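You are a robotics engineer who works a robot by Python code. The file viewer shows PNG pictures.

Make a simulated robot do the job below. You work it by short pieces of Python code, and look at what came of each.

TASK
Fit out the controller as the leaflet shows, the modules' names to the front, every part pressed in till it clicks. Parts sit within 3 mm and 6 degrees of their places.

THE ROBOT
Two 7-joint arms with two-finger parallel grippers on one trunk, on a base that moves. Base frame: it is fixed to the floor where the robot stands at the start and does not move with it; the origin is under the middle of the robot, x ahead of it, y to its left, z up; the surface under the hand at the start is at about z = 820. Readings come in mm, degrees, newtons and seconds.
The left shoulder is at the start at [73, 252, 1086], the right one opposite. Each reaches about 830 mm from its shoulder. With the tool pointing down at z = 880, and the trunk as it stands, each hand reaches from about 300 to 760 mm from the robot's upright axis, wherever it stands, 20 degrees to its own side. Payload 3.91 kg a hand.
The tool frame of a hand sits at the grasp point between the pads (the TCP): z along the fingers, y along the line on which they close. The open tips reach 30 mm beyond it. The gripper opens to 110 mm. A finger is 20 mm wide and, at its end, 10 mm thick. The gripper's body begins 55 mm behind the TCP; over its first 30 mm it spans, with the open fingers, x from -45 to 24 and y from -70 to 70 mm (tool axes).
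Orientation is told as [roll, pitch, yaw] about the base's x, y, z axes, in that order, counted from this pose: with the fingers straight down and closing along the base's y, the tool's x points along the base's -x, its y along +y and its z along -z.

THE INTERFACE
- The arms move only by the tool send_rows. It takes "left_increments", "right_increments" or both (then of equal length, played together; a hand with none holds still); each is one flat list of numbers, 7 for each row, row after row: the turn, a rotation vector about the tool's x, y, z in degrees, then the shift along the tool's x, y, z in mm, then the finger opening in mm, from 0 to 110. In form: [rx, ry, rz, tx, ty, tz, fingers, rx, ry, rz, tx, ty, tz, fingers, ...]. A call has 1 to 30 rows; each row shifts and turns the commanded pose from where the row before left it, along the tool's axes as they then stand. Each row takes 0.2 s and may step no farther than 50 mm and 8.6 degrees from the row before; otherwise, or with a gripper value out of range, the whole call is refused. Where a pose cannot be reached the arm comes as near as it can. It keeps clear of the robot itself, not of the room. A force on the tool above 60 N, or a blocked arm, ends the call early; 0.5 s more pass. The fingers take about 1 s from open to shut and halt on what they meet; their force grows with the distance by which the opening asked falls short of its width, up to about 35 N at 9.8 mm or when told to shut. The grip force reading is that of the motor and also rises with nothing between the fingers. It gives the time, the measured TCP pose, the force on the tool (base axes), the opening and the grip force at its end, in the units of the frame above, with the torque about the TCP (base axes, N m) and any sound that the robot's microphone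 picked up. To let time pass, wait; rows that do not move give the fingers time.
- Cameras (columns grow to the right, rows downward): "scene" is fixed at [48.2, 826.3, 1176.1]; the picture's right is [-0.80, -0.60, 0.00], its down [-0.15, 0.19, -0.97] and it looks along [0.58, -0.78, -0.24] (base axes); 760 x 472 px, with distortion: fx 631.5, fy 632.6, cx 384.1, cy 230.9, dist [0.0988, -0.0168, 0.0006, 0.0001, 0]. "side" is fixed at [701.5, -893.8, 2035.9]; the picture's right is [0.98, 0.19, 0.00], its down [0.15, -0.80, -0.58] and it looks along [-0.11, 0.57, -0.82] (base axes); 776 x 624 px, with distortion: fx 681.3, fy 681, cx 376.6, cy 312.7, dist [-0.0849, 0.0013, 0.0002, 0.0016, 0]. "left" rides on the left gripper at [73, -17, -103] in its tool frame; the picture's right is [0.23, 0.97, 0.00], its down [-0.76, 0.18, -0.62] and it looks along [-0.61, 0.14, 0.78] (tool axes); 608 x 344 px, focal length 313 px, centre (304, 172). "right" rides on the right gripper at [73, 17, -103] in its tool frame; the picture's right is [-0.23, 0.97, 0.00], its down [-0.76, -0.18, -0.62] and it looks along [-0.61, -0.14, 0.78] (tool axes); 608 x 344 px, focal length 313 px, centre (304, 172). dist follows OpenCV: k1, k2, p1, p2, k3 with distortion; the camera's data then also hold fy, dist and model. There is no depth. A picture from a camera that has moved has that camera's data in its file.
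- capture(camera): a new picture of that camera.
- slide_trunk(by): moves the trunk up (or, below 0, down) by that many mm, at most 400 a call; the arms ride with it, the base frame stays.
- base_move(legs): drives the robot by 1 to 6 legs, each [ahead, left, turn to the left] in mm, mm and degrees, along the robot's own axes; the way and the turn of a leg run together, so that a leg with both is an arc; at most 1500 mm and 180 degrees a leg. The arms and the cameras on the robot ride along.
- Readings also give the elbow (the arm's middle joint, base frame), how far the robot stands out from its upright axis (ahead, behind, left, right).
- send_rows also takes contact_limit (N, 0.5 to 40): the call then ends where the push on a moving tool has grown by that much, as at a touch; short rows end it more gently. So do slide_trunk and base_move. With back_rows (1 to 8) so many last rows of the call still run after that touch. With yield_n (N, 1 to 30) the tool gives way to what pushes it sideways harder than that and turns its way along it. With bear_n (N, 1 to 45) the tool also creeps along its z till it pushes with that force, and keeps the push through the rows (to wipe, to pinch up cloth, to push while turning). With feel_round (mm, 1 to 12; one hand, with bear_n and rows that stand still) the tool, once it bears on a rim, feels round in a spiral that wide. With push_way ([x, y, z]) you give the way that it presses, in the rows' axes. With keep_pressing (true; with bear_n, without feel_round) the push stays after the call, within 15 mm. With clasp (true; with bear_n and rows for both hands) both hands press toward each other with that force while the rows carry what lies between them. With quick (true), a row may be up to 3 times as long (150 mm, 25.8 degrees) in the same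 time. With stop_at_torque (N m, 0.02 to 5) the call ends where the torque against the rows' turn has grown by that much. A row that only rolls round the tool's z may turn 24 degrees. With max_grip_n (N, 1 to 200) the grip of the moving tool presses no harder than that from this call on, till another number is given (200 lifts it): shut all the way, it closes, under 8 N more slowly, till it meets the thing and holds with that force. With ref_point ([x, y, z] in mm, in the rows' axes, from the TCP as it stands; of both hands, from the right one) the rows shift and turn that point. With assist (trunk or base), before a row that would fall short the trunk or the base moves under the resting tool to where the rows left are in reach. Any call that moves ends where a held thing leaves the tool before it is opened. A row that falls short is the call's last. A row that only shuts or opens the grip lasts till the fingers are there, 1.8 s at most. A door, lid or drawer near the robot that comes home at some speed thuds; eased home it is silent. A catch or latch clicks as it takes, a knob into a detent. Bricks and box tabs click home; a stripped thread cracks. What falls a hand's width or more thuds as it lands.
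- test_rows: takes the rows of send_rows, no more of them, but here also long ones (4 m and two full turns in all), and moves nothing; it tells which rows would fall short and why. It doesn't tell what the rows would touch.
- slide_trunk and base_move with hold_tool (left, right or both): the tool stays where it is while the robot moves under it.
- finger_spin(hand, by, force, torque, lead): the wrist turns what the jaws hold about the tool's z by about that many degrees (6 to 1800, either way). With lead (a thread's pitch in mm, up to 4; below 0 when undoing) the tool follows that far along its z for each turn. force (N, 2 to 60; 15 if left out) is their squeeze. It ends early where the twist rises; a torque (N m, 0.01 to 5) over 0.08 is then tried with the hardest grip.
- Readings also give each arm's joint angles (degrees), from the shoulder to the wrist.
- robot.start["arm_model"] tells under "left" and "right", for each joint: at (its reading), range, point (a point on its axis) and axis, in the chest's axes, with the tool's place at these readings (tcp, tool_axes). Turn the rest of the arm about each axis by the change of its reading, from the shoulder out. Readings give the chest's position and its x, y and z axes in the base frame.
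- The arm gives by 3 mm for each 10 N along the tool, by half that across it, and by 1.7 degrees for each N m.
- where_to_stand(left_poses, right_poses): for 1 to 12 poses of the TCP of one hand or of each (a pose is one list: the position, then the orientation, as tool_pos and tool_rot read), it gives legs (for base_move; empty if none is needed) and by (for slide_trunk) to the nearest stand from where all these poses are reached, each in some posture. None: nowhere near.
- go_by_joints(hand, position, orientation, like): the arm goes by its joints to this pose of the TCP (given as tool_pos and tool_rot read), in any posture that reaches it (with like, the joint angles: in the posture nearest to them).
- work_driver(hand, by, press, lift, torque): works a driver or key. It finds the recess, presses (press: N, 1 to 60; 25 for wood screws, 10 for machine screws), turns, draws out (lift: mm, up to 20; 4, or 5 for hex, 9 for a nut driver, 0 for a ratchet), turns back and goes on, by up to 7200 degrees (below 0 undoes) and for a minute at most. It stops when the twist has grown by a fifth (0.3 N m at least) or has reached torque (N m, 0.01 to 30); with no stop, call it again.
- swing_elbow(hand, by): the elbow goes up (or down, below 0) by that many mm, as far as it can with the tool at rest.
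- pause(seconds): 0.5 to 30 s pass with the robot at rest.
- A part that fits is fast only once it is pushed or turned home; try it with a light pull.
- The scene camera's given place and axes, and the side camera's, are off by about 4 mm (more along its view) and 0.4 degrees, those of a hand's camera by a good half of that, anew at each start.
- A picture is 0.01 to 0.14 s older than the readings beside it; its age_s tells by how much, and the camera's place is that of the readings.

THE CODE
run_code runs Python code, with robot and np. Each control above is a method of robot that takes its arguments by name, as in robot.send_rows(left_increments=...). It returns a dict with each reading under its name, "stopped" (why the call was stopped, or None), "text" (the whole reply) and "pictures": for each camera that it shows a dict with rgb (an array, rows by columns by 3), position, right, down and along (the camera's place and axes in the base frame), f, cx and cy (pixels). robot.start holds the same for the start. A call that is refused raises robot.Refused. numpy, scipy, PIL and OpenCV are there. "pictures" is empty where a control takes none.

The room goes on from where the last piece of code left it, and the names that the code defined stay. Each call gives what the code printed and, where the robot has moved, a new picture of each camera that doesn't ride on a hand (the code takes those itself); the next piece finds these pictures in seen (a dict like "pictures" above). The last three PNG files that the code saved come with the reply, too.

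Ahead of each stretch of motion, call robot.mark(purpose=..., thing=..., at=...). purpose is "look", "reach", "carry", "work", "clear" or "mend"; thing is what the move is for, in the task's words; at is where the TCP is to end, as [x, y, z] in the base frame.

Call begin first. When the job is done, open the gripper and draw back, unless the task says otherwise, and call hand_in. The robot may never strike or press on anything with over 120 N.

Request:
begin()

```text
The code runs in /workdir/runs/start0.
clock: 0.0
left_tool_pos: [352.9, 93.4, 1158.5]
left_tool_rot: [-0.1, 0.0, 0.2]
left_wrist_force: [-0.3, 0.1, 0.7]
left_wrist_torque: [-0.01, 0.03, -0.02]
left_finger_gap: 110.0
left_grip_force: 0.0
left_joint angles: [140.1, 24.4, -61.9, 110.2, -58.1, 115.2, -82.2]
left_elbow: [363.1, 363.4, 1204.9]
right_tool_pos: [339.7, -266.0, 1163.9]
right_tool_rot: [0.0, -0.1, 0.0]
right_wrist_force: [0.4, 0.9, -0.5]
right_wrist_torque: [-0.02, 0.02, 0.04]
right_finger_gap: 110.1
right_grip_force: 0.0
right_joint angles: [25.7, 133.9, 39.5, 118.7, 142.4, -90.5, 47.1]
right_elbow: [117.1, -480.7, 1327.5]
trunk travel left (down, up): [-350.0, 164.0]
robot x, y, heading: [1.1, 2.9, 0.1]
stands out: [438.0, 306.0, 437.0, 558.0]
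chest position: [55.9, -0.3, 1096.8]
chest axes: [[0.8595, 0.0, -0.5112], [0.0, 1.0, 0.0], [0.5112, 0.0, 0.8595]]
at 0 s; pictures: scene, side
```

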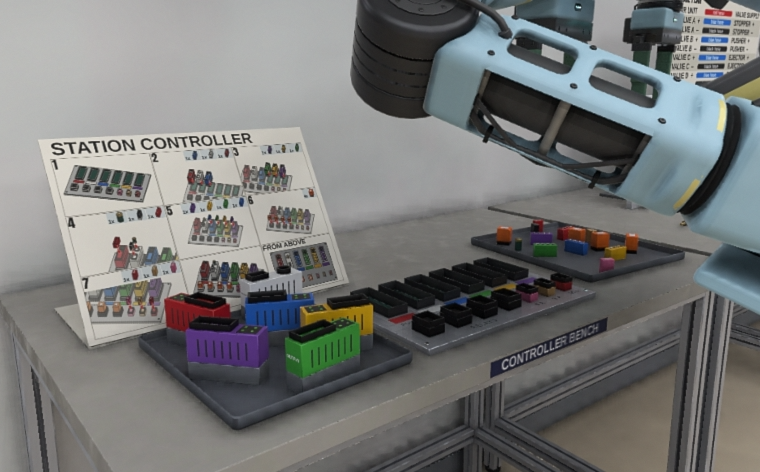

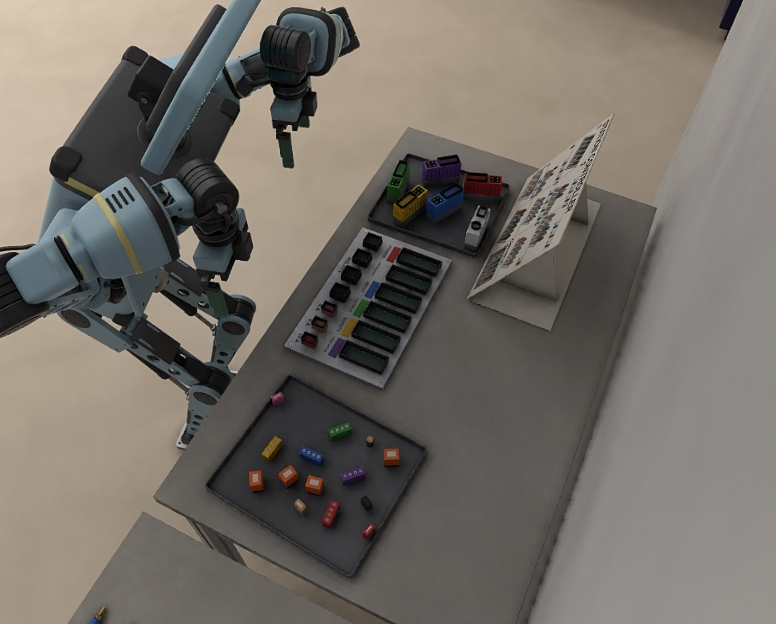

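```python
import numpy as np, cv2, os
from PIL import Image
print(robot.start.keys())
print(robot.start['arm_model'])
P={}
for c in ['scene','side','left','right']:
    r=robot.capture(camera=c)
    p=r['pictures'][c]
    P[c]=p
    print(c,{k:v for k,v in p.items() if k!='rgb'})
    Image.fromarray(p['rgb']).save(f'{c}0.png')
def up(img,box,s,name):
    im=Image.fromarray(img).crop(box)
    im=im.resize((int(im.width*s),int(im.height*s)),Image.LANCZOS)
    im.save(name)
up(P['scene']['rgb'],(30,115,360,355),4,'a.png')
up(P['left']['rgb'],(0,0,608,344),2,'b.png')
up(P['right']['rgb'],(0,0,608,344),2,'c.png')
print(os.getcwd())
```

```text
dict_keys(['stopped', 'text', 'clock', 'left_tool_pos', 'left_tool_rot', 'left_wrist_force', 'left_wrist_torque', 'left_finger_gap', 'left_grip_force', 'left_joint angles', 'left_elbow', 'right_tool_pos', 'right_tool_rot', 'right_wrist_force', 'right_wrist_torque', 'right_finger_gap', 'right_grip_force', 'right_joint angles', 'right_elbow', 'trunk travel left (down, up)', 'robot x, y, heading', 'stands out', 'chest position', 'chest axes', 'pictures', 'arm_model'])
{'left': {'at': [140.06, 24.38, -61.88, 110.22, -58.07, 115.16, -82.22], 'range': [[-66.0, 170.0], [-23.0, 147.0], [-147.0, 147.0], [2.0, 144.0], [-164.0, 164.0], [-115.0, 115.0], [-172.0, 172.0]], 'point': [[20.0, 182.0, 0.0], [20.0, 252.0, 0.0], [78.4, 293.2, 69.7], [210.8, 365.3, 249.9], [194.2, 280.4, 305.5], [127.0, 93.2, 369.1], [155.1, 93.1, 321.8]], 'axis': [[0.0, -1.0, 0.0], [-0.7668, 0.0, 0.6419], [-0.5847, -0.4128, -0.6984], [0.8012, -0.4293, -0.417], [0.3219, 0.8965, -0.3045], [0.8519, -0.134, 0.5062], [-0.5107, 0.0011, 0.8597]], 'slides': [False, False, False, False, False, False, False], 'tcp': [224.0, 93.0, 205.7], 'tool_axes': [[-0.8597, -0.0015, -0.5107], [-0.0007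, 1.0, -0.0017], [0.5107, -0.0011, -0.8597]]}, 'right': {'at': [25.71, 133.91, 39.46, 118.65, 142.39, -90.53, 47.07], 'range': [[-66.0, 170.0], [-23.0, 147.0], [-147.0, 147.0], [2.0, 144.0], [-164.0, 164.0], [-115.0, 115.0], [-172.0, 172.0]], 'point': [[20.0, -182.0, 0.0], [20.0, -252.0, 0.0], [-10.0, -323.9, 62.4], [-65.2, -478.6, 230.4], [-8.9, -419.2, 292.6], [112.3, -266.3, 367.0], [140.5, -266.3, 319.8]], 'axis': [[0.0, -1.0, 0.0], [-0.901, 0.0, -0.4338], [-0.3009, -0.7205, 0.6248], [-0.8139, 0.5354, 0.2255], [0.5804, 0.7322, 0.3563], [0.6291, -0.6811, 0.3747], [0.5116, -0.0001, -0.8592]], 'slides': [False, False, False, False, False, False, False], 'tcp': [209.5, -266.3, 203.8], 'tool_axes': [[-0.8592, 0.0, -0.5116], [0.0, 1.0, -0.0001], [0.5116, -0.0001, -0.8592]]}}
scene {'position': array([  48.2,  826.3, 1176.1]), 'right': array([-0.8005, -0.5994,  0.    ]), 'down': array([-0.1451,  0.1937, -0.9703]), 'along': array([ 0.5816, -0.7767, -0.242 ]), 'f': 631.5, 'cx': 384.1, 'cy': 230.9, 'fy': 632.6, 'dist': array([ 0.0988, -0.0168,  0.0006,  0.0001,  0.    ]), 'model': 'radial', 'age_s': 0.122}
side {'position': array([ 701.5, -893.8, 2035.9]), 'right': array([0.9819, 0.1895, 0.    ]), 'down': array([ 0.155 , -0.8028, -0.5758]), 'along': array([-0.1091,  0.5654, -0.8176]), 'f': 681.3, 'cx': 376.6, 'cy': 312.7, 'fy': 681.0, 'dist': array([-0.0849,  0.0013,  0.0002,  0.0016,  0.    ]), 'model': 'radial', 'age_s': 0.121}
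left {'position': array([ 281.4,   75.1, 1261.1]), 'right': array([-0.2278,  0.9737, -0.0023]), 'down': array([0.7616, 0.1797, 0.6227]), 'along': array([ 0.6067,  0.1401, -0.7824]), 'f': 313.2, 'cx': 304.0, 'cy': 172.0, 'age_s': 0.031}
right {'position': array([ 266. , -249.1, 1266.8]), 'right': array([0.2273, 0.9739, 0.0011]), 'down': array([ 0.7614, -0.1784,  0.6232]), 'along': array([ 0.6071, -0.1408, -0.782 ]), 'f': 313.2, 'cx': 304.0, 'cy': 172.0, 'age_s': 0.021}
/workdir/runs/start0
at 0 s; pictures: a.png, b.png, c.png
```

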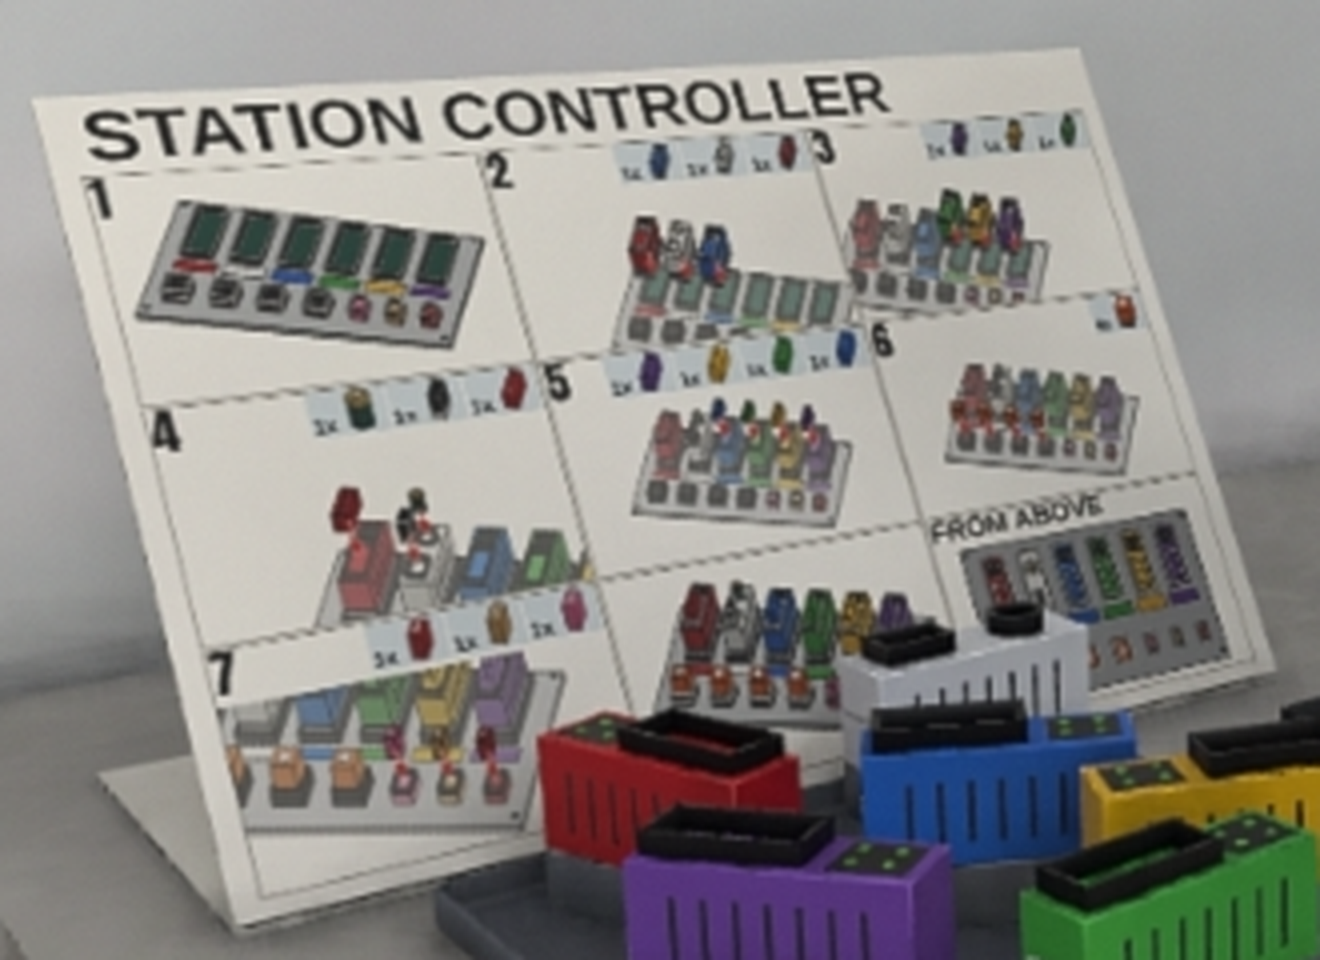

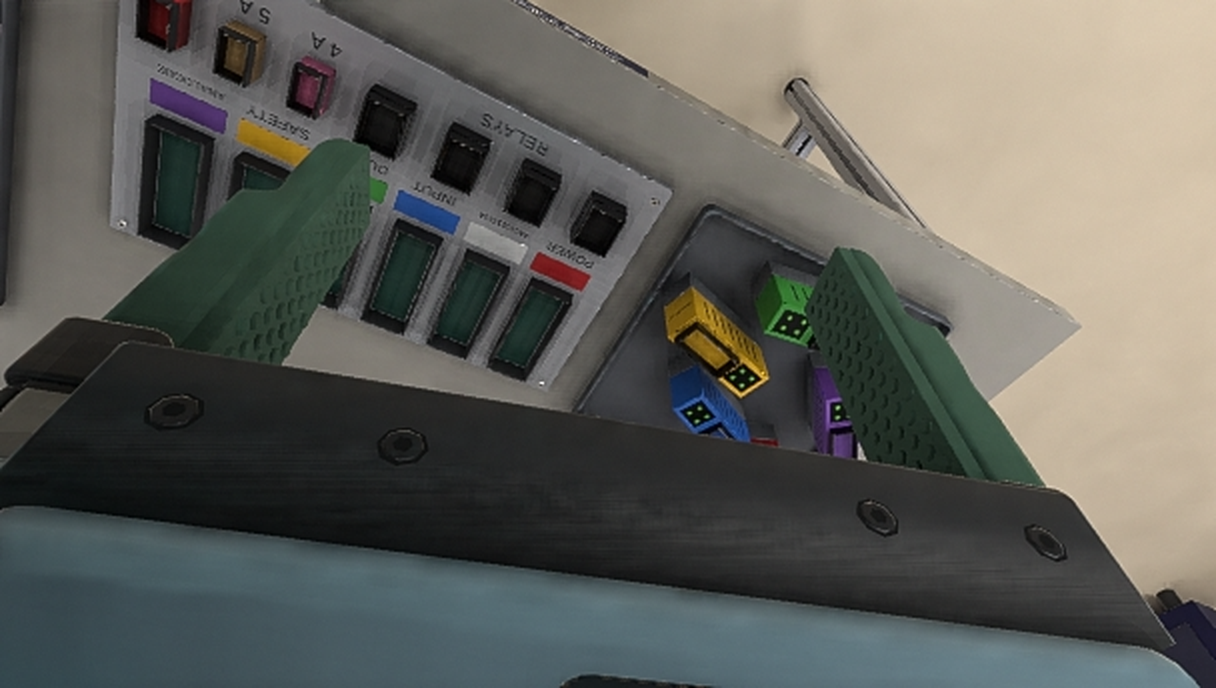

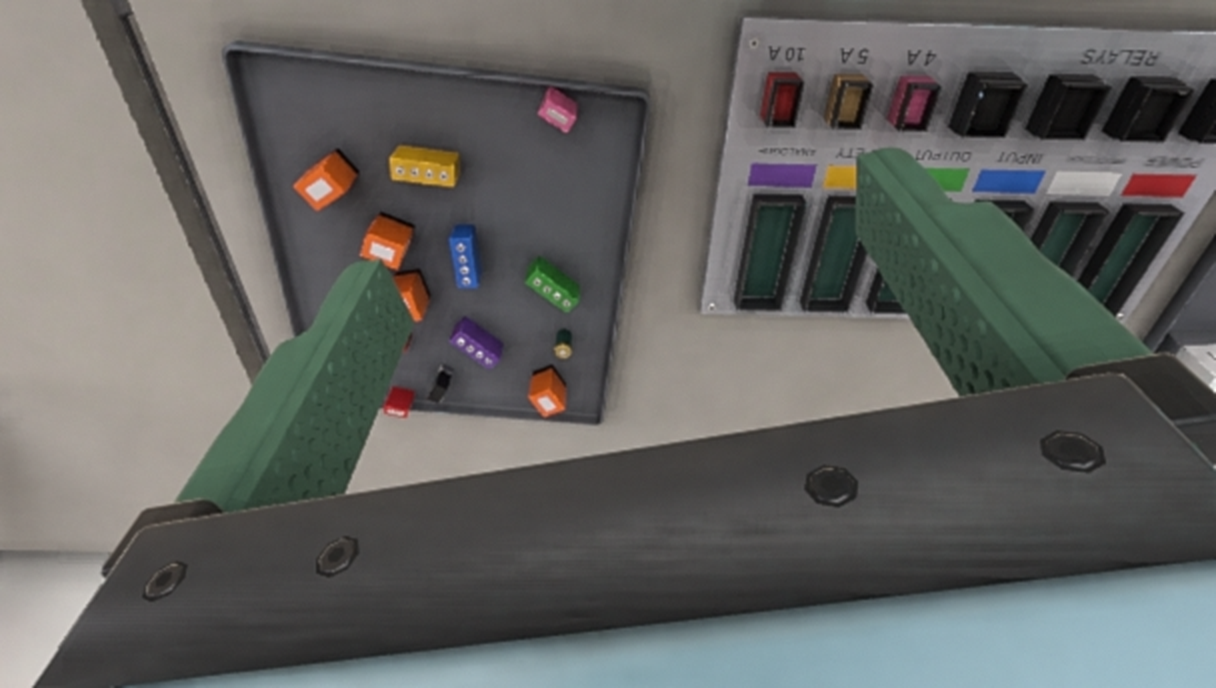

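```python
def avgcap(c,n=6):
    ims=[]
    for i in range(n):
        p=robot.capture(camera=c)['pictures'][c]
        ims.append(p['rgb'].astype(float))
    p=dict(p); p['rgb']=np.clip(np.mean(ims,0)+0.5,0,255).astype(np.uint8)
    return p
for c in ['scene','side','left','right']:
    P[c]=avgcap(c,8)
P0=dict(P)
up(P['scene']['rgb'],(130,255,430,435),4.5,'a.png')
up(P['side']['rgb'],(350,130,530,280),7,'b.png')
up(P['side']['rgb'],(195,360,440,590),5,'c.png')
print(robot.capture(camera='side')['text'])
```

```text
taken
at 0 s; pictures: a.png, b.png, c.png
```

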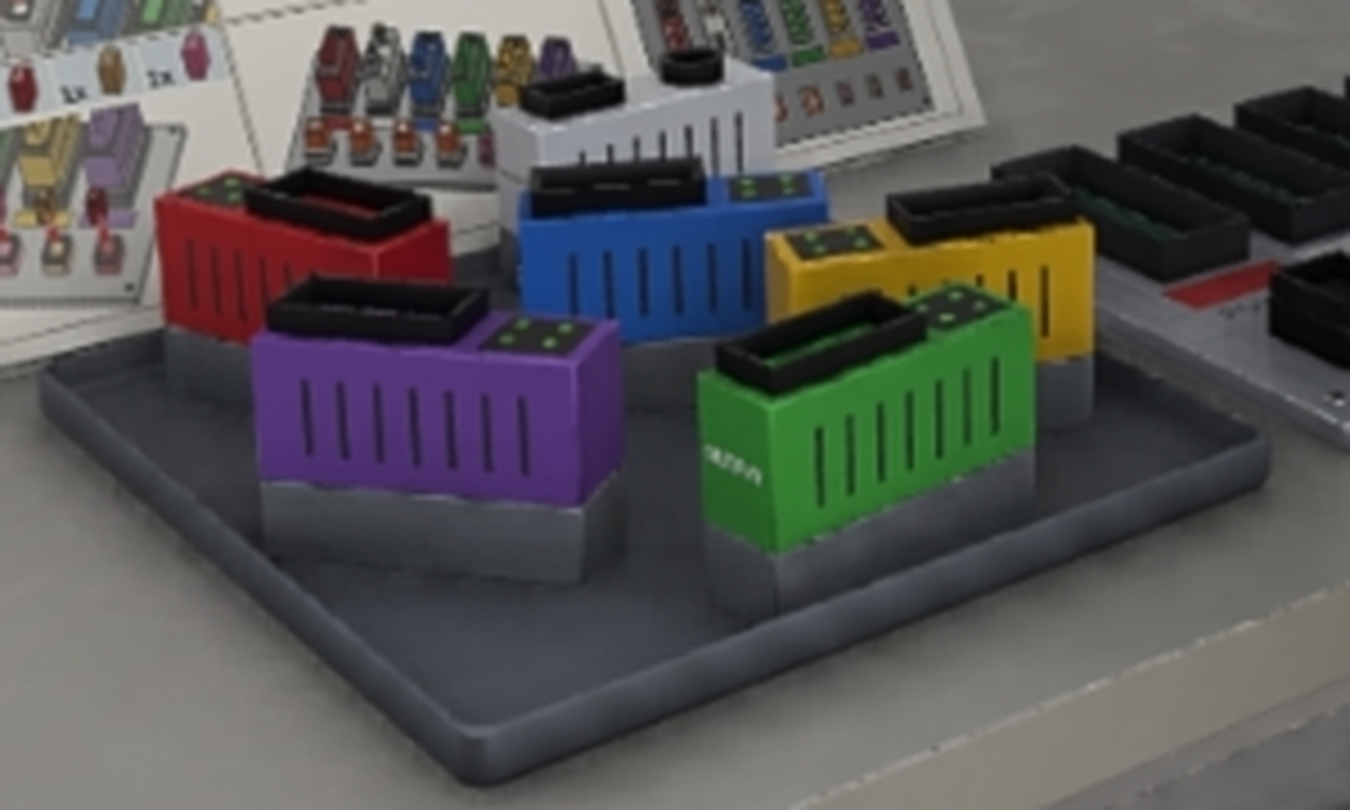

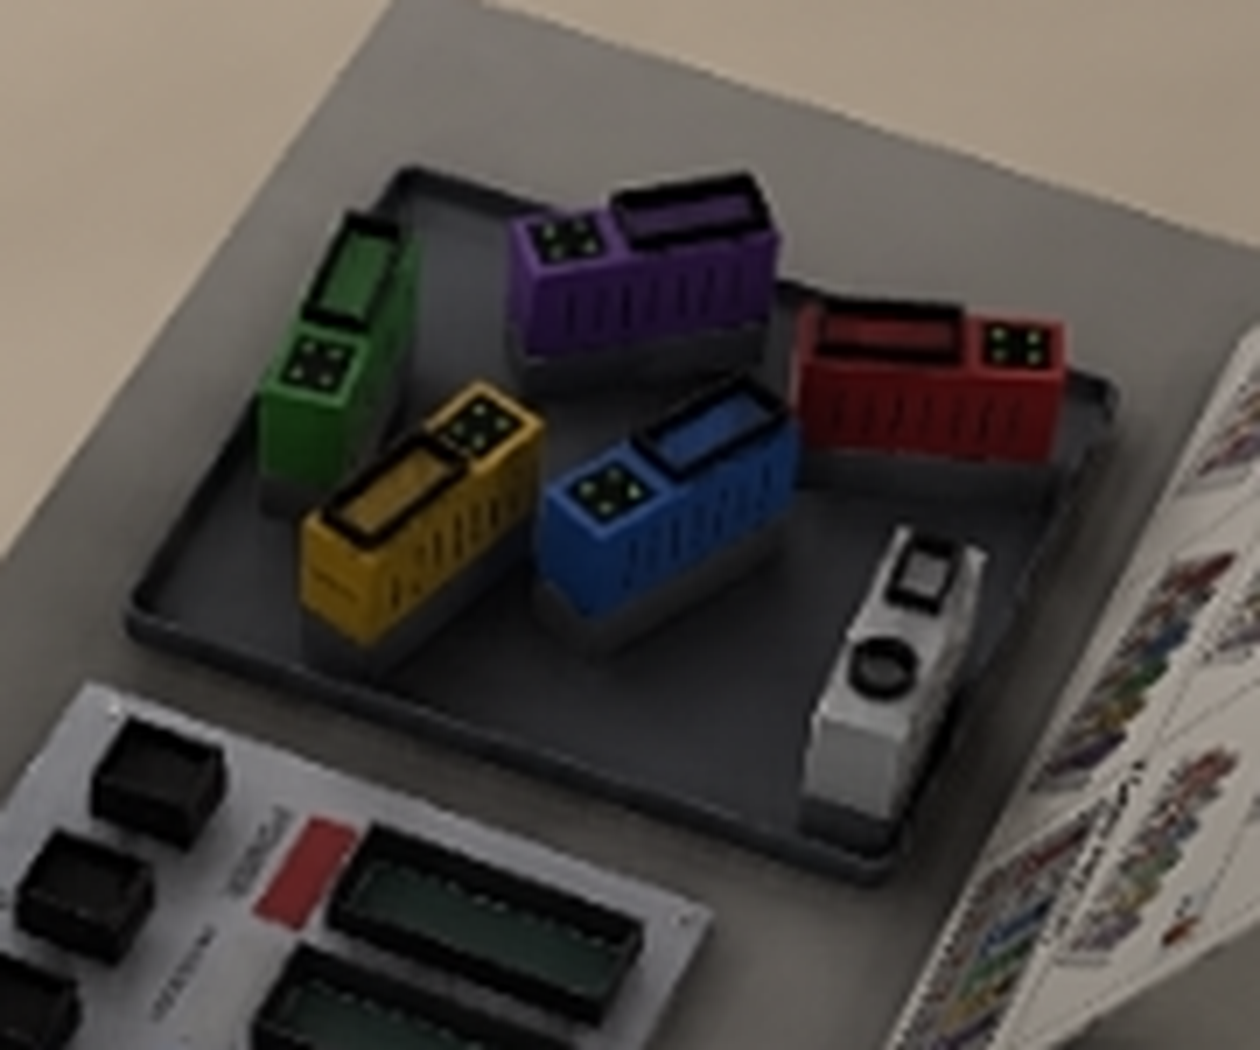

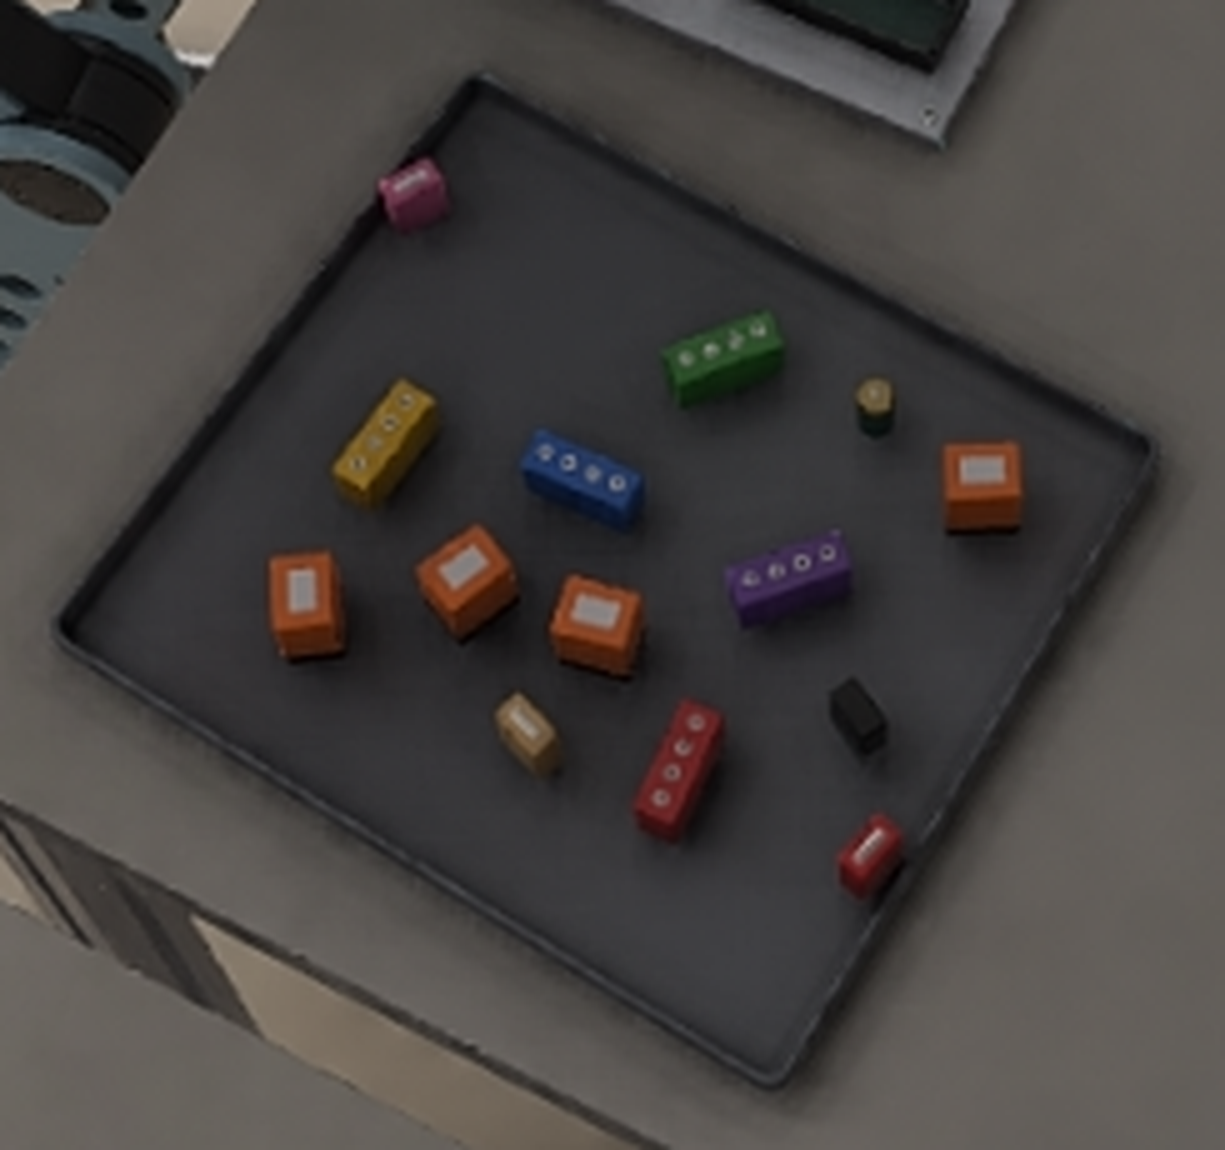

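```python
from scipy.spatial.transform import Rotation as Rot
from scipy.optimize import least_squares
from PIL import ImageDraw
def camR(p): return np.array([p['right'],p['down'],p['along']],float)
def camK(p): return np.array([[p['f'],0,p['cx']],[0,p.get('fy',p['f']),p['cy']],[0,0,1.]])
def proj(p,X):
    X=np.asarray(X,float); sh=X.shape[:-1]
    q=(X.reshape(-1,3)-p['position'])@camR(p).T
    x=q[:,0]/q[:,2]; y=q[:,1]/q[:,2]
    if 'dist' in p and p['dist'] is not None:
        k1,k2,p1,p2,k3=p['dist']; r2=x*x+y*y
        s=1+k1*r2+k2*r2**2+k3*r2**3
        x,y=x*s+2*p1*x*y+p2*(r2+2*x*x), y*s+p1*(r2+2*y*y)+2*p2*x*y
    return np.stack([p['f']*x+p['cx'],p.get('fy',p['f'])*y+p['cy']],-1).reshape(sh+(2,))
def ray(p,uv):
    uv=np.array(uv,float).reshape(-1,1,2)
    d=p.get('dist',None)
    n=cv2.undistortPoints(uv,camK(p),None if d is None else np.array(d,float)).reshape(-1,2)
    v=np.c_[n,np.ones(len(n))]@camR(p)
    return (v/np.linalg.norm(v,axis=1)[:,None]).squeeze()
def onz(p,uv,z):
    d=ray(p,uv); t=(z-p['position'][2])/d[...,2]
    return p['position']+d*np.asarray(t)[...,None]
def tri(obs):
    A=np.zeros((3,3)); b=np.zeros(3)
    for p,uv in obs:
        d=ray(p,uv); M=np.eye(3)-np.outer(d,d); A+=M; b+=M@p['position']
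    X=np.linalg.solve(A,b)
    return X,[np.round(proj(p,X)-uv,1) for p,uv in obs]
def ortho(p,c,z,half,s=4,yaw=0,name=None,grid=None):
    # picture: up=+x', left=+y'
    hx,hy=(half,half) if np.isscalar(half) else half
    H=int(2*hx*s);W=int(2*hy*s)
    a=hx-(np.arange(H)+.5)/s; b=hy-(np.arange(W)+.5)/s
    A,B=np.meshgrid(a,b,indexing='ij'); cy,sy=np.cos(np.radians(yaw)),np.sin(np.radians(yaw))
    X=np.stack([c[0]+A*cy-B*sy,c[1]+A*sy+B*cy,np.full_like(A,z)],-1)
    uv=proj(p,X).astype(np.float32)
    im=cv2.remap(p['rgb'],uv[...,0],uv[...,1],cv2.INTER_CUBIC)
    if grid:
        I=Image.fromarray(im); d=ImageDraw.Draw(I)
        for g in np.arange(-(hx//grid)*grid,hx+.1,grid):
            d.line([(0,(hx-g)*s),(8,(hx-g)*s)],fill=(255,255,0)); d.text((10,(hx-g)*s-5),f'{g+(c[0] if yaw==0 else 0):.0f}',fill=(255,255,0))
        for g in np.arange(-(hy//grid)*grid,hy+.1,grid):
            d.line([((hy-g)*s,0),((hy-g)*s,8)],fill=(255,255,0)); d.text(((hy-g)*s-8,10),f'{g+(c[1] if yaw==0 else 0):.0f}',fill=(255,255,0))
        im=np.array(I)
    if name: Image.fromarray(im).save(name)
    return im
ortho(P['side'],(550,0),824,(300,500),1.4,name='a.png',grid=50)
up(P['scene']['rgb'],(330,235,610,365),5,'b.png')
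up(P['side']['rgb'],(275,215,465,400),6,'c.png')
```

```text
at 0 s; pictures: a.png, b.png, c.png
```

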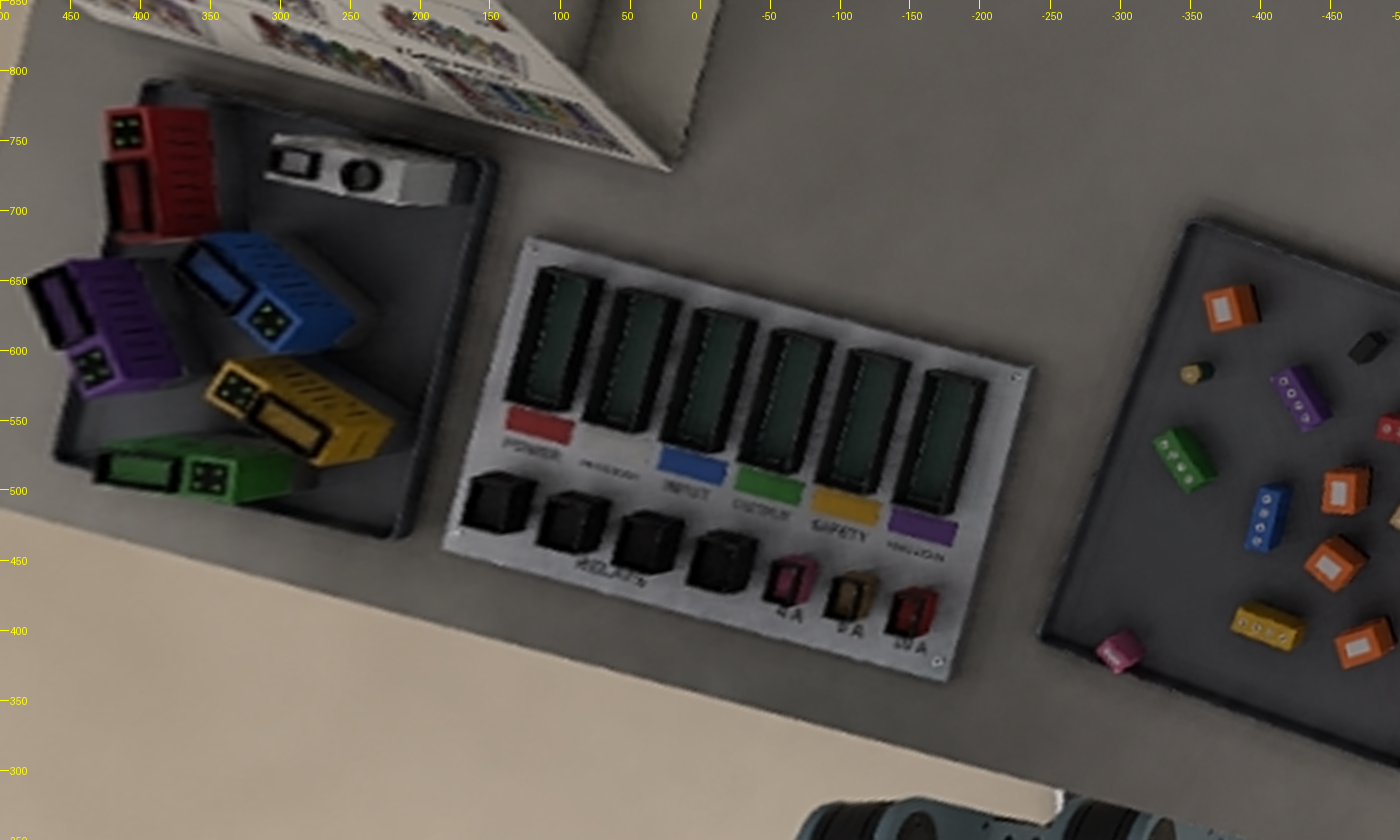

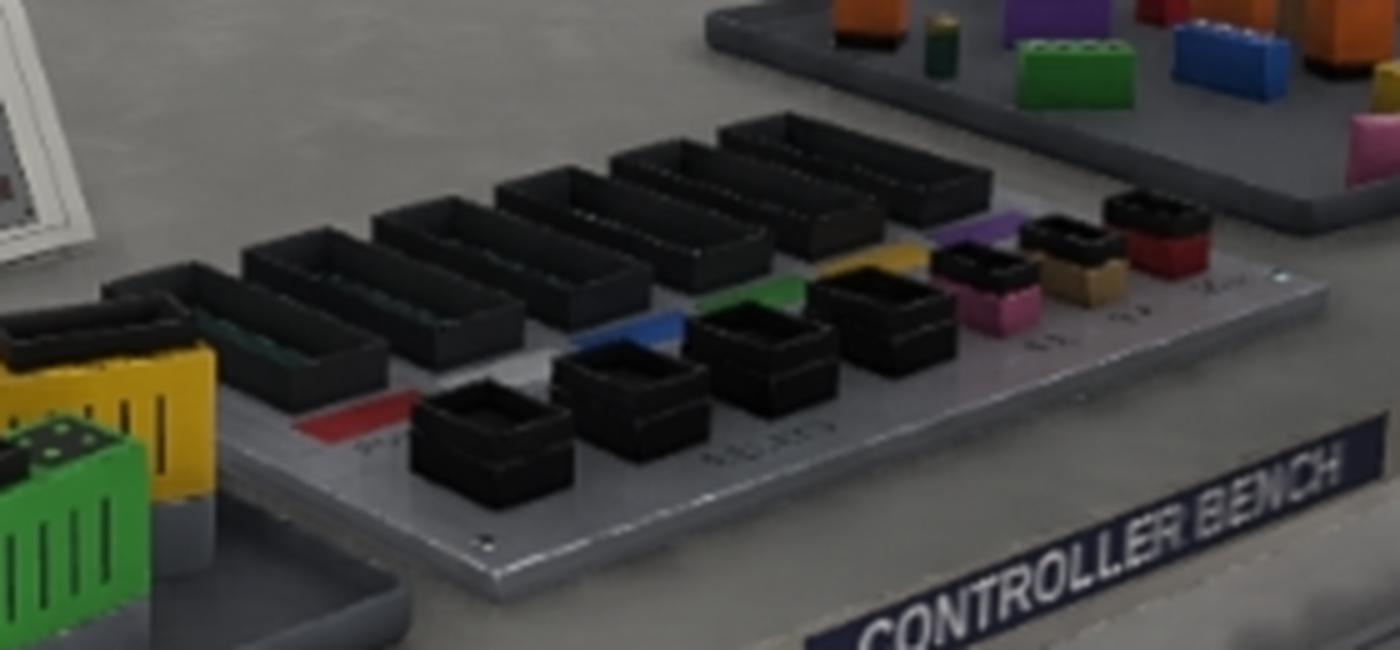

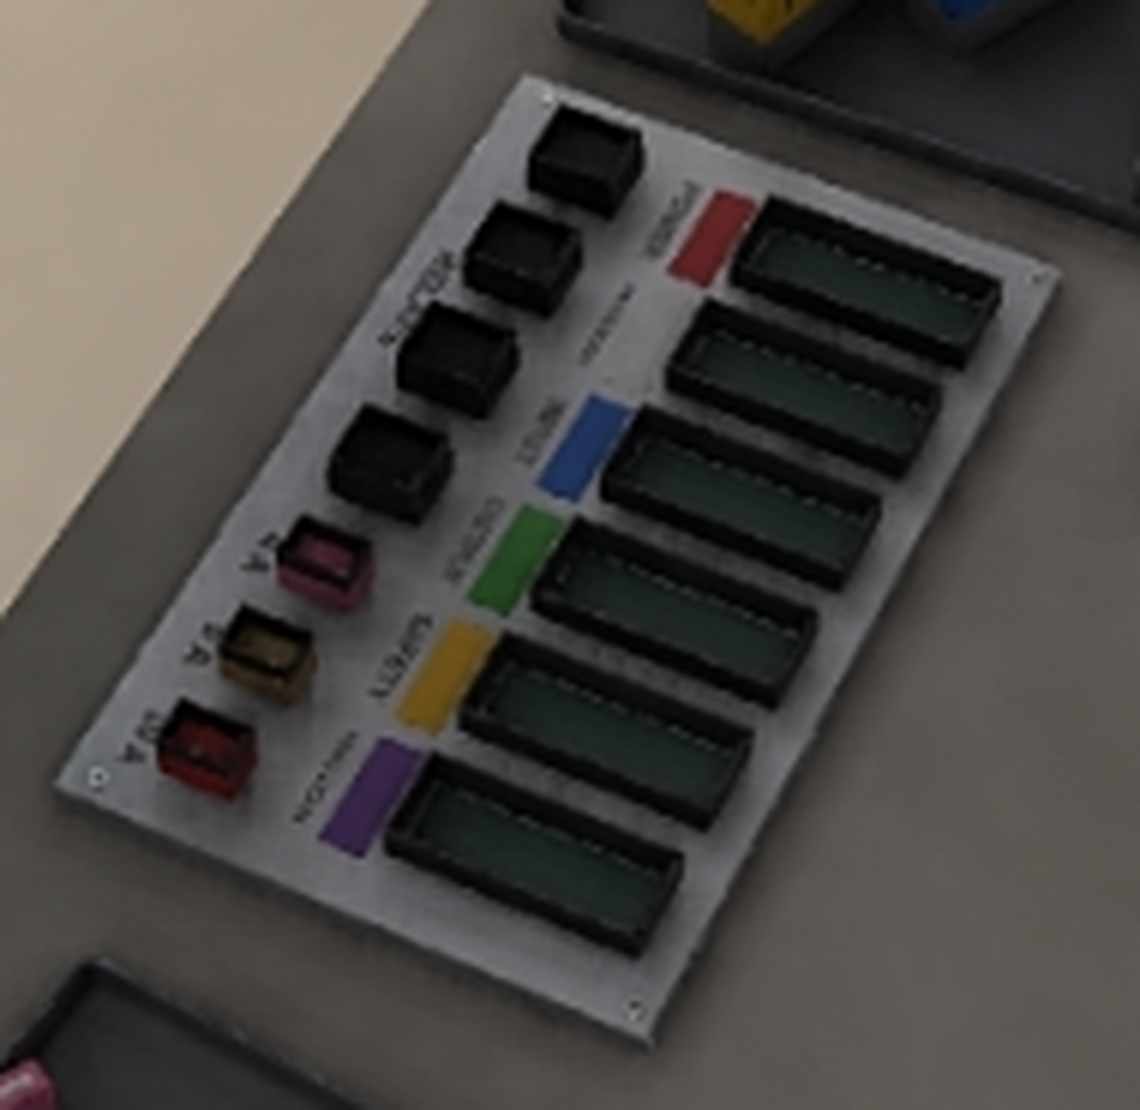

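```python
def zoom(p,box,s,name,gam=1.0,segs=None,pts=None,step=10,ret=False):
    img=p['rgb'] if isinstance(p,dict) else p
    if gam!=1: img=(255*(img/255.)**gam).astype(np.uint8)
    box=[int(b) for b in box]
    im=Image.fromarray(img).crop(box); im=im.resize((int(im.width*s),int(im.height*s)),Image.BICUBIC)
    d=ImageDraw.Draw(im)
    if step:
      for x in range(-(-box[0]//step)*step,box[2],step):
        d.line([((x-box[0])*s,0),((x-box[0])*s,6)],fill=(255,255,0)); d.text(((x-box[0])*s-8,7),str(x),fill=(255,255,0))
      for y in range(-(-box[1]//step)*step,box[3],step):
        d.line([(0,(y-box[1])*s),(6,(y-box[1])*s)],fill=(255,255,0)); d.text((8,(y-box[1])*s-5),str(y),fill=(255,255,0))
    if segs is not None:
        for sg in segs:
            uv=(proj(p,np.linspace(sg[0],sg[1],4))-box[:2])*s
            d.line([tuple(q) for q in uv],fill=sg[2] if len(sg)>2 and isinstance(sg[2],tuple) else (0,255,255),width=1)
    if pts is not None:
        for q in np.atleast_2d(pts):
            uv=((proj(p,q) if len(q)==3 else np.array(q))-box[:2])*s
            d.line([(uv[0]-4,uv[1]),(uv[0]+4,uv[1])],fill=(255,0,255)); d.line([(uv[0],uv[1]-4),(uv[0],uv[1]+4)],fill=(255,0,255))
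    if name: im.save(name)
    if ret: return im
zoom(P['left'],(45,0,345,205),4.5,'a.png',0.7)
zoom(P['right'],(340,0,608,170),5,'b.png',0.7)
zoom(P['left'],(320,110,450,240),8,'c.png',0.7)
```

```text
at 0 s; pictures: a.png, b.png, c.png
```

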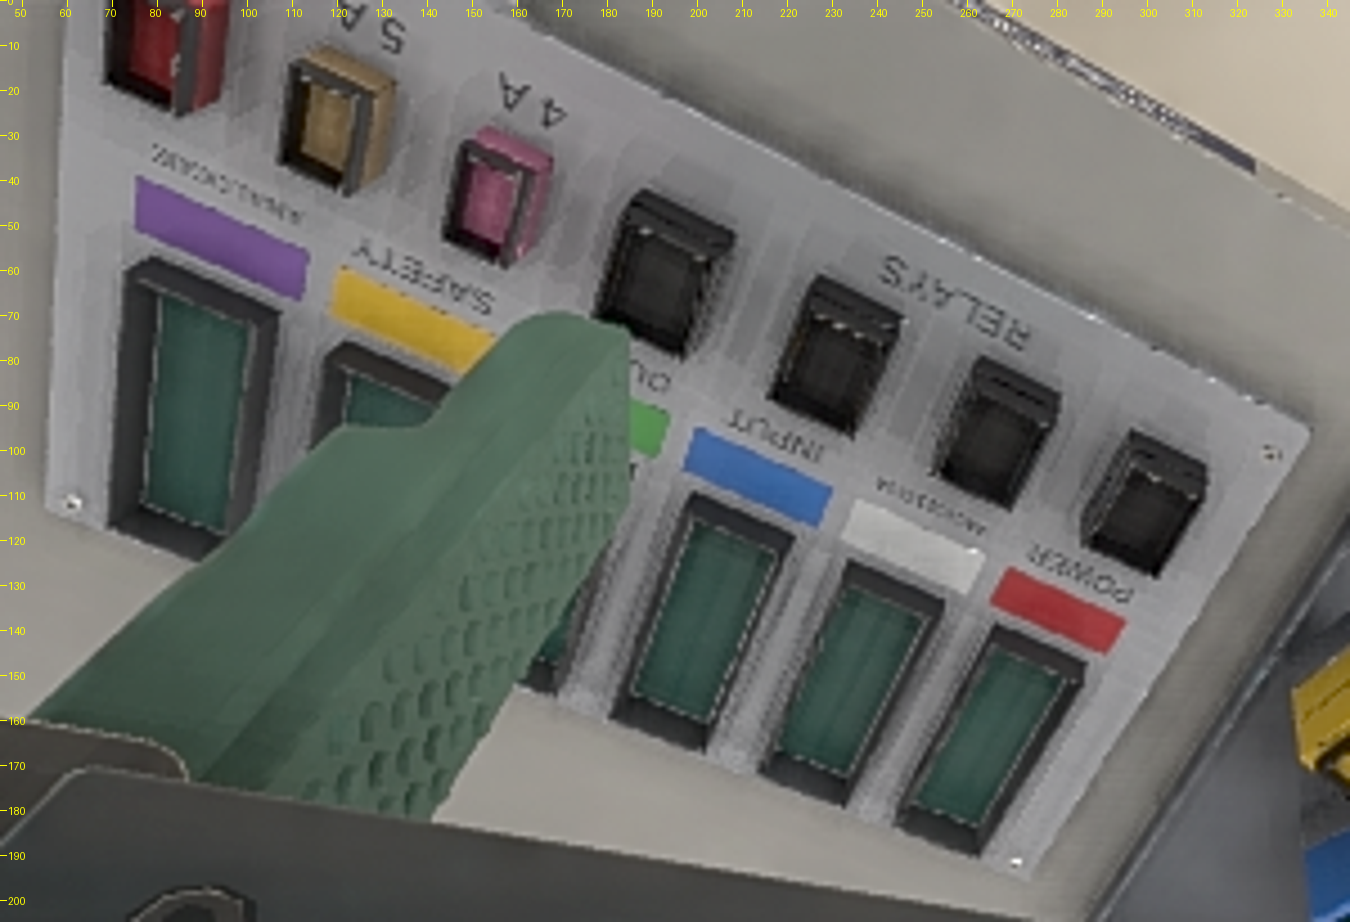

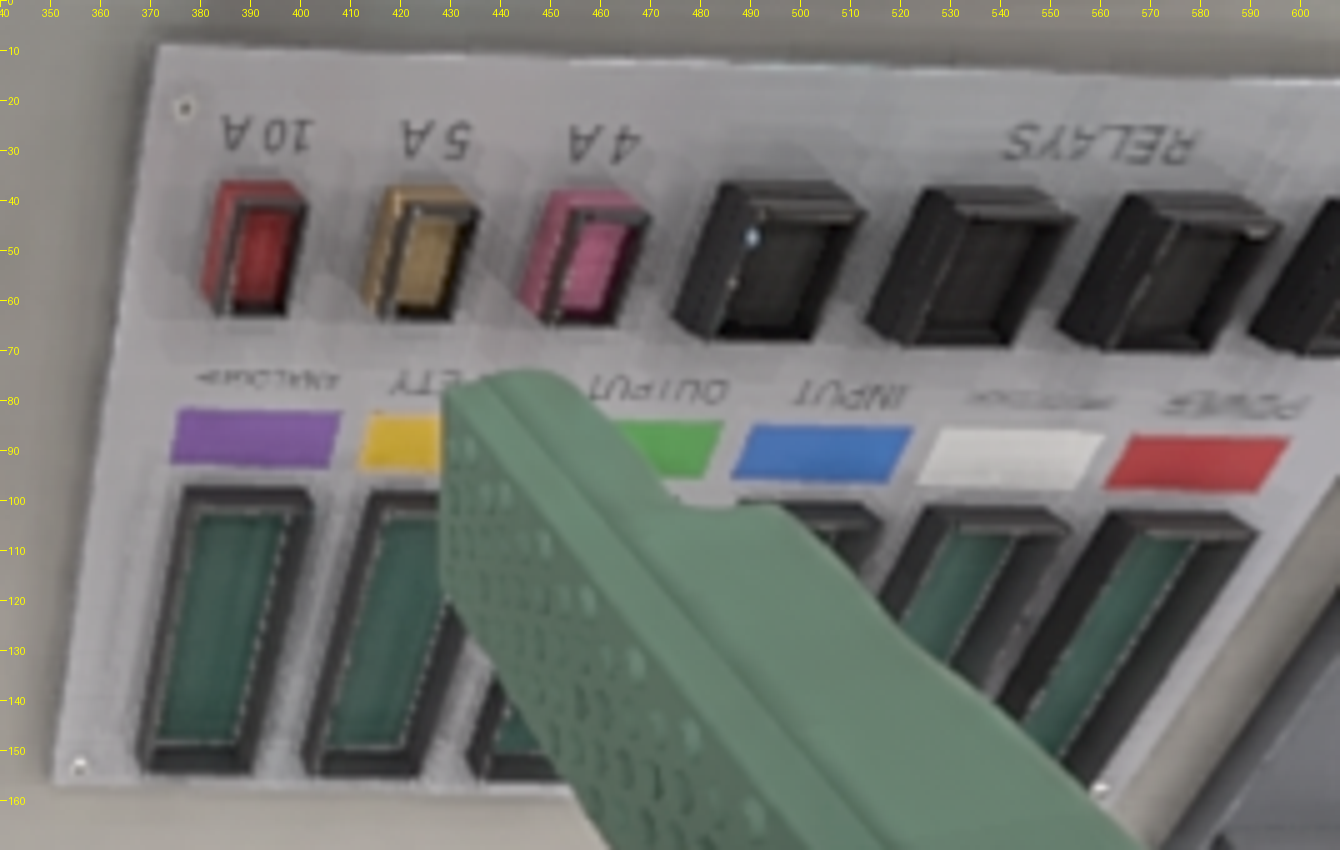

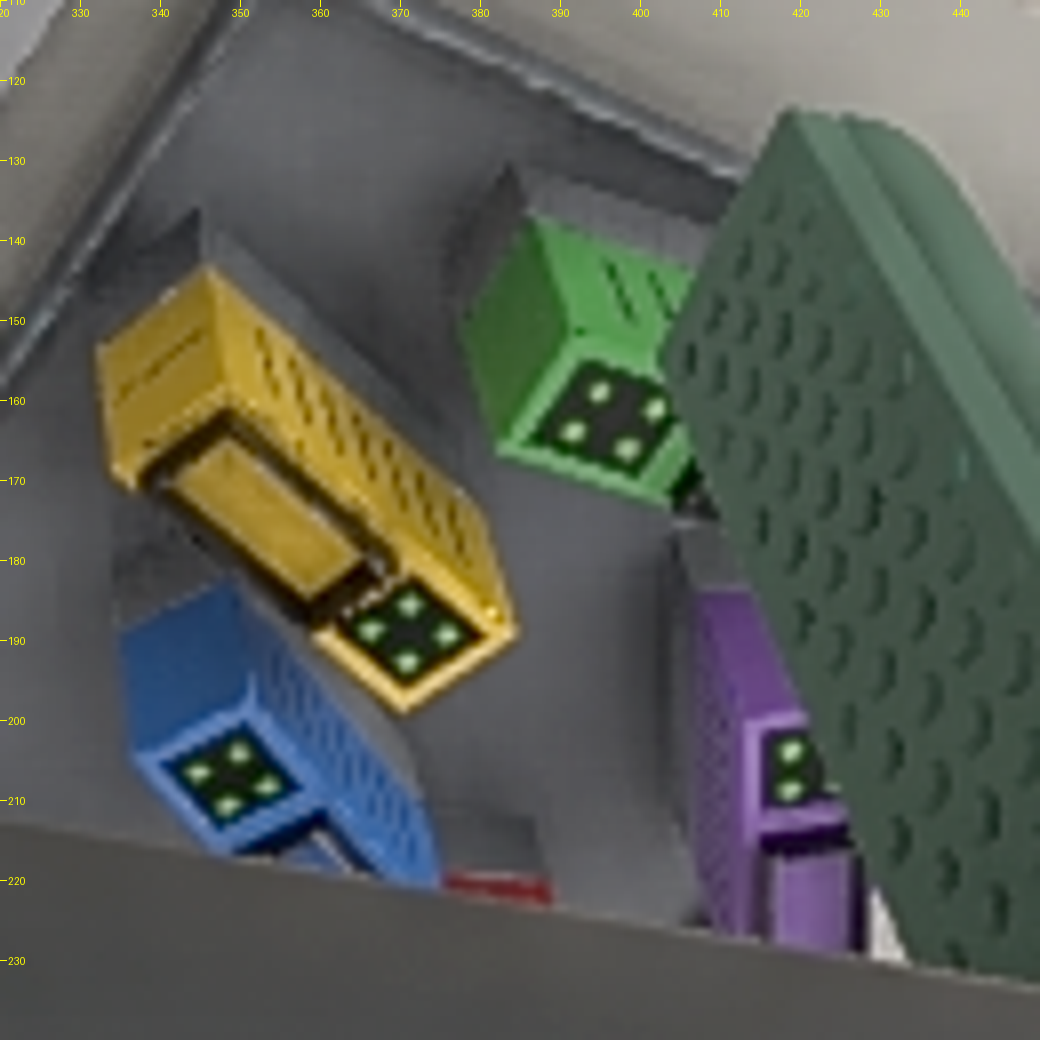

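```python
def cv_(x0,y0,s,d): return {k:(x0+v[0]/s,y0+v[1]/s) for k,v in d.items()}
OB={}
OB['left']=cv_(45,0,4.5,{'5FR':(137,176),'5FL':(310,251),'5BL':(302,301),'5BR':(135,226),'4FR':(341,265),'4BR':(329,314),'2FR':(696,427),'2FL':(833,489),'2BL':(819,528),'2BR':(681,468),'1FR':(856,499),'1FL':(985,554),'1BL':(968,594),'1BR':(840,538),'0FR':(1008,566),'0FL':(1127,619),'0BL':(1108,655),'0BR':(989,603),'sFL':(1271,452),'sBL':(1016,862),'sBR':(73,502)})
OB['right']=cv_(340,0,5,{'5FR':(178,409),'5FL':(343,411),'5BL':(329,468),'5BR':(169,465),'4FR':(371,413),'4BR':(358,469),'3FL':(725,422),'3BL':(703,478),'2FR':(753,424),'2FL':(914,427),'2BL':(889,484),'2BR':(730,480),'1FR':(944,429),'1FL':(1106,433),'1BL':(1076,490),'1BR':(916,486),'0FR':(1132,434),'0FL':(1292,438),'0BL':(1257,493),'0BR':(1103,490),'sFR':(185,107),'sBR':(80,767)})
OB['side']=cv_(275,215,6,{'0FL':(720,187),'0BL':(757,200),'0BR':(704,287),'0FR':(666,273),'2FL':(593,394),'2BL':(632,406),'2BR':(574,503),'2FR':(536,489),'3FL':(527,503),'3BL':(565,517),'3BR':(505,616),'3FR':(466,602),'4FL':(457,618),'4BL':(497,631),'4BR':(433,735),'4FR':(394,720),'5FL':(384,736),'5BL':(424,750),'5BR':(358,858),'5FR':(318,843),'sFL':(546,98),'sBL':(1037,277),'sBR':(635,1008),'sFR':(97,777)})
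OB['scene']=cv_(330,235,5,{'0BL':(293,427),'0FL':(328,444),'sFL':(484,542),'sFR':(1279,273)})
for k in sorted(set(sum([list(v) for v in OB.values()],[]))):
    o=[(P[c],OB[c][k]) for c in OB if k in OB[c]]
    if len(o)>1:
        X,e=tri(o); print(k,X.round(1),e)
def corr(p,d):
    # d: shift (cam axes, mm), rotvec (cam axes, deg)
    R=camR(p); q=dict(p)
    U,_,Vt=np.linalg.svd(R); R=U@Vt
    q['position']=p['position']+np.asarray(d[:3])@R
    R2=Rot.from_rotvec(np.radians(d[3:6])).as_matrix().T@R
    q['right'],q['down'],q['along']=R2
    return q
def Rz(a):
    a=np.radians(a); return np.array([[np.cos(a),-np.sin(a),0],[np.sin(a),np.cos(a),0],[0,0,1]])
def bpt(k,b):
    x,y,z,yaw,pitch,la,lw,ll,sa,sb,sz=b
    if k[0]=='s': l=[sa*(1 if k[1]=='B' else -1),sb*(1 if k[2]=='L' else -1),sz]
    else: l=[la+ll/2*(1 if k[1]=='B' else -1),(2.5-int(k[0]))*pitch+lw/2*(1 if k[2]=='L' else -1),0]
    return np.array([x,y,z])+Rz(yaw)@l
cams=['left','right','side','scene']
SIG={'left':[1.3,1.3,1.8,.14,.14,.14],'right':[1.3,1.3,1.8,.14,.14,.14],'side':[2.5,2.5,5,.25,.25,.25],'scene':[2.5,2.5,5,.25,.25,.25]}
def res(v):
    r=[]
    for i,c in enumerate(cams):
        d=v[11+6*i:17+6*i]; q=corr(P[c],d)
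        for k,uv in OB[c].items(): r+=list((proj(q,bpt(k,v[:11]))-uv)/0.3)
        r+=list(d/SIG[c])
    return np.array(r)
v0=np.r_[520,-25,828,-14.3,56,-18,48,15,105,175,1,np.zeros(24)]
s=least_squares(res,v0,loss='soft_l1'); print(s.x[:11].round(2)); print(s.x[11:].reshape(4,6).round(2)); print(np.sqrt(np.mean(res(s.x)**2)))
print(np.sqrt(np.diag(np.linalg.inv(s.jac.T@s.jac)))[:11].round(2))
B0=s.x[:11].copy(); DC={c:s.x[11+6*i:17+6*i].copy() for i,c in enumerate(cams)}
Q={c:corr(P[c],DC[c]) for c in cams}
```

```text
0BL [564.6 124.8 829.3] [array([ 3.6, -0.4]), array([-0.3, -1.1]), array([0.7, 2.2]), array([ 0.4, -3.7])]
0BR [549.6  74.3 838.8] [array([0.5, 0.6]), array([0.6, 0.4]), array([-0.6,  0.7])]
0FL [548.7 128.9 828.8] [array([ 4. , -0.1]), array([-0.9, -0.7]), array([0.4, 2.1]), array([ 0.5, -3.5])]
0FR [533.8  78.7 837.8] [array([0.7, 0.6]), array([0.7, 0.7]), array([-0.7,  0.8])]
1BL [547.   65.6 838.6] [array([-0. ,  0.1]), array([ 0.1, -0.1])]
1BR [535.7  20.2 837.5] [array([-0.,  0.]), array([ 0., -0.])]
1FL [529.5  69.  839.2] [array([-0.,  0.]), array([ 0.1, -0. ])]
1FR [518.7  24.2 838.2] [array([ 0. , -0.3]), array([0.1, 0.3])]
2BL [533.6  13.5 838.2] [array([0.3, 0.5]), array([1.2, 0.3]), array([-0.5,  0.8])]
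2BR [521.6 -32.6 837.8] [array([0.1, 0.1]), array([0.7, 0.2]), array([-0.3,  0.4])]
2FL [517.9  17.3 837.4] [array([0.6, 0.2]), array([0.7, 1. ]), array([-0.7,  0.7])]
2FR [506.1 -28.1 836.6] [array([0.4, 0. ]), array([0.4, 0.6]), array([-0.4,  0.4])]
3BL [519.6 -39.7 837.5] [array([1.1, 0.3]), array([-0.3,  0.6])]
3FL [504.4 -34.2 834.8] [array([1.1, 0.3]), array([-0.3,  0.6])]
4BR [ 493.3 -139.2  837. ] [array([-0.4, -0.5]), array([0.5, 0.1]), array([0.2, 0.1])]
4FR [ 477.9 -134.6  834.9] [array([-0.3, -0.4]), array([0.5, 0.2]), array([0. , 0.2])]
5BL [ 491.3 -146.8  837. ] [array([-0.4, -0.3]), array([0.9, 0.1]), array([-0. ,  0.4])]
5BR [ 479.2 -192.6  836. ] [array([-1. , -0.6]), array([ 0.6, -0.4]), array([0.5, 0.1])]
5FL [ 475.6 -142.5  835.4] [array([-0. , -0.2]), array([0.6, 0.4]), array([-0.2,  0.3])]
5FR [ 463.8 -188.8  835.3] [array([-0.5, -0.8]), array([0.4, 0.2]), array([0.3, 0. ])]
sBL [672.  104.5 836.3] [array([0.8, 1.3]), array([-0.8,  0.9])]
sBR [ 582.3 -232.1  835.1] [array([-0.1, -0. ]), array([0.3, 0.1]), array([-0.1,  0.1])]
sFL [473.7 161.  828.8] [array([ 3.9, -0.4]), array([0.5, 2.3]), array([ 0.8, -2.9])]
sFR [ 382.2 -176.6  828.5] [array([ 2., -3.]), array([0.8, 1.5]), array([-0.2, -1.5])]
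[ 5.3150e+02 -3.8090e+01  8.2738e+02 -1.4870e+01  5.6120e+01 -1.4730e+01
  4.7920e+01  1.6930e+01  1.0402e+02  1.7636e+02  4.5000e-01]
[[ 2.92  0.47 -1.6  -0.01  0.02  0.06]
 [-0.53 -0.17  2.54  0.02 -0.22  0.02]
 [ 0.85  1.05  0.41 -0.26  0.11 -0.12]
 [ 1.79 -0.67  4.22  0.22 -0.09  0.19]]
0.8048824634614387
[1.85 1.9  2.5  0.11 0.22 0.27 0.24 0.18 0.44 0.67 0.42]
at 0 s; pictures: none, as the robot has not moved
```

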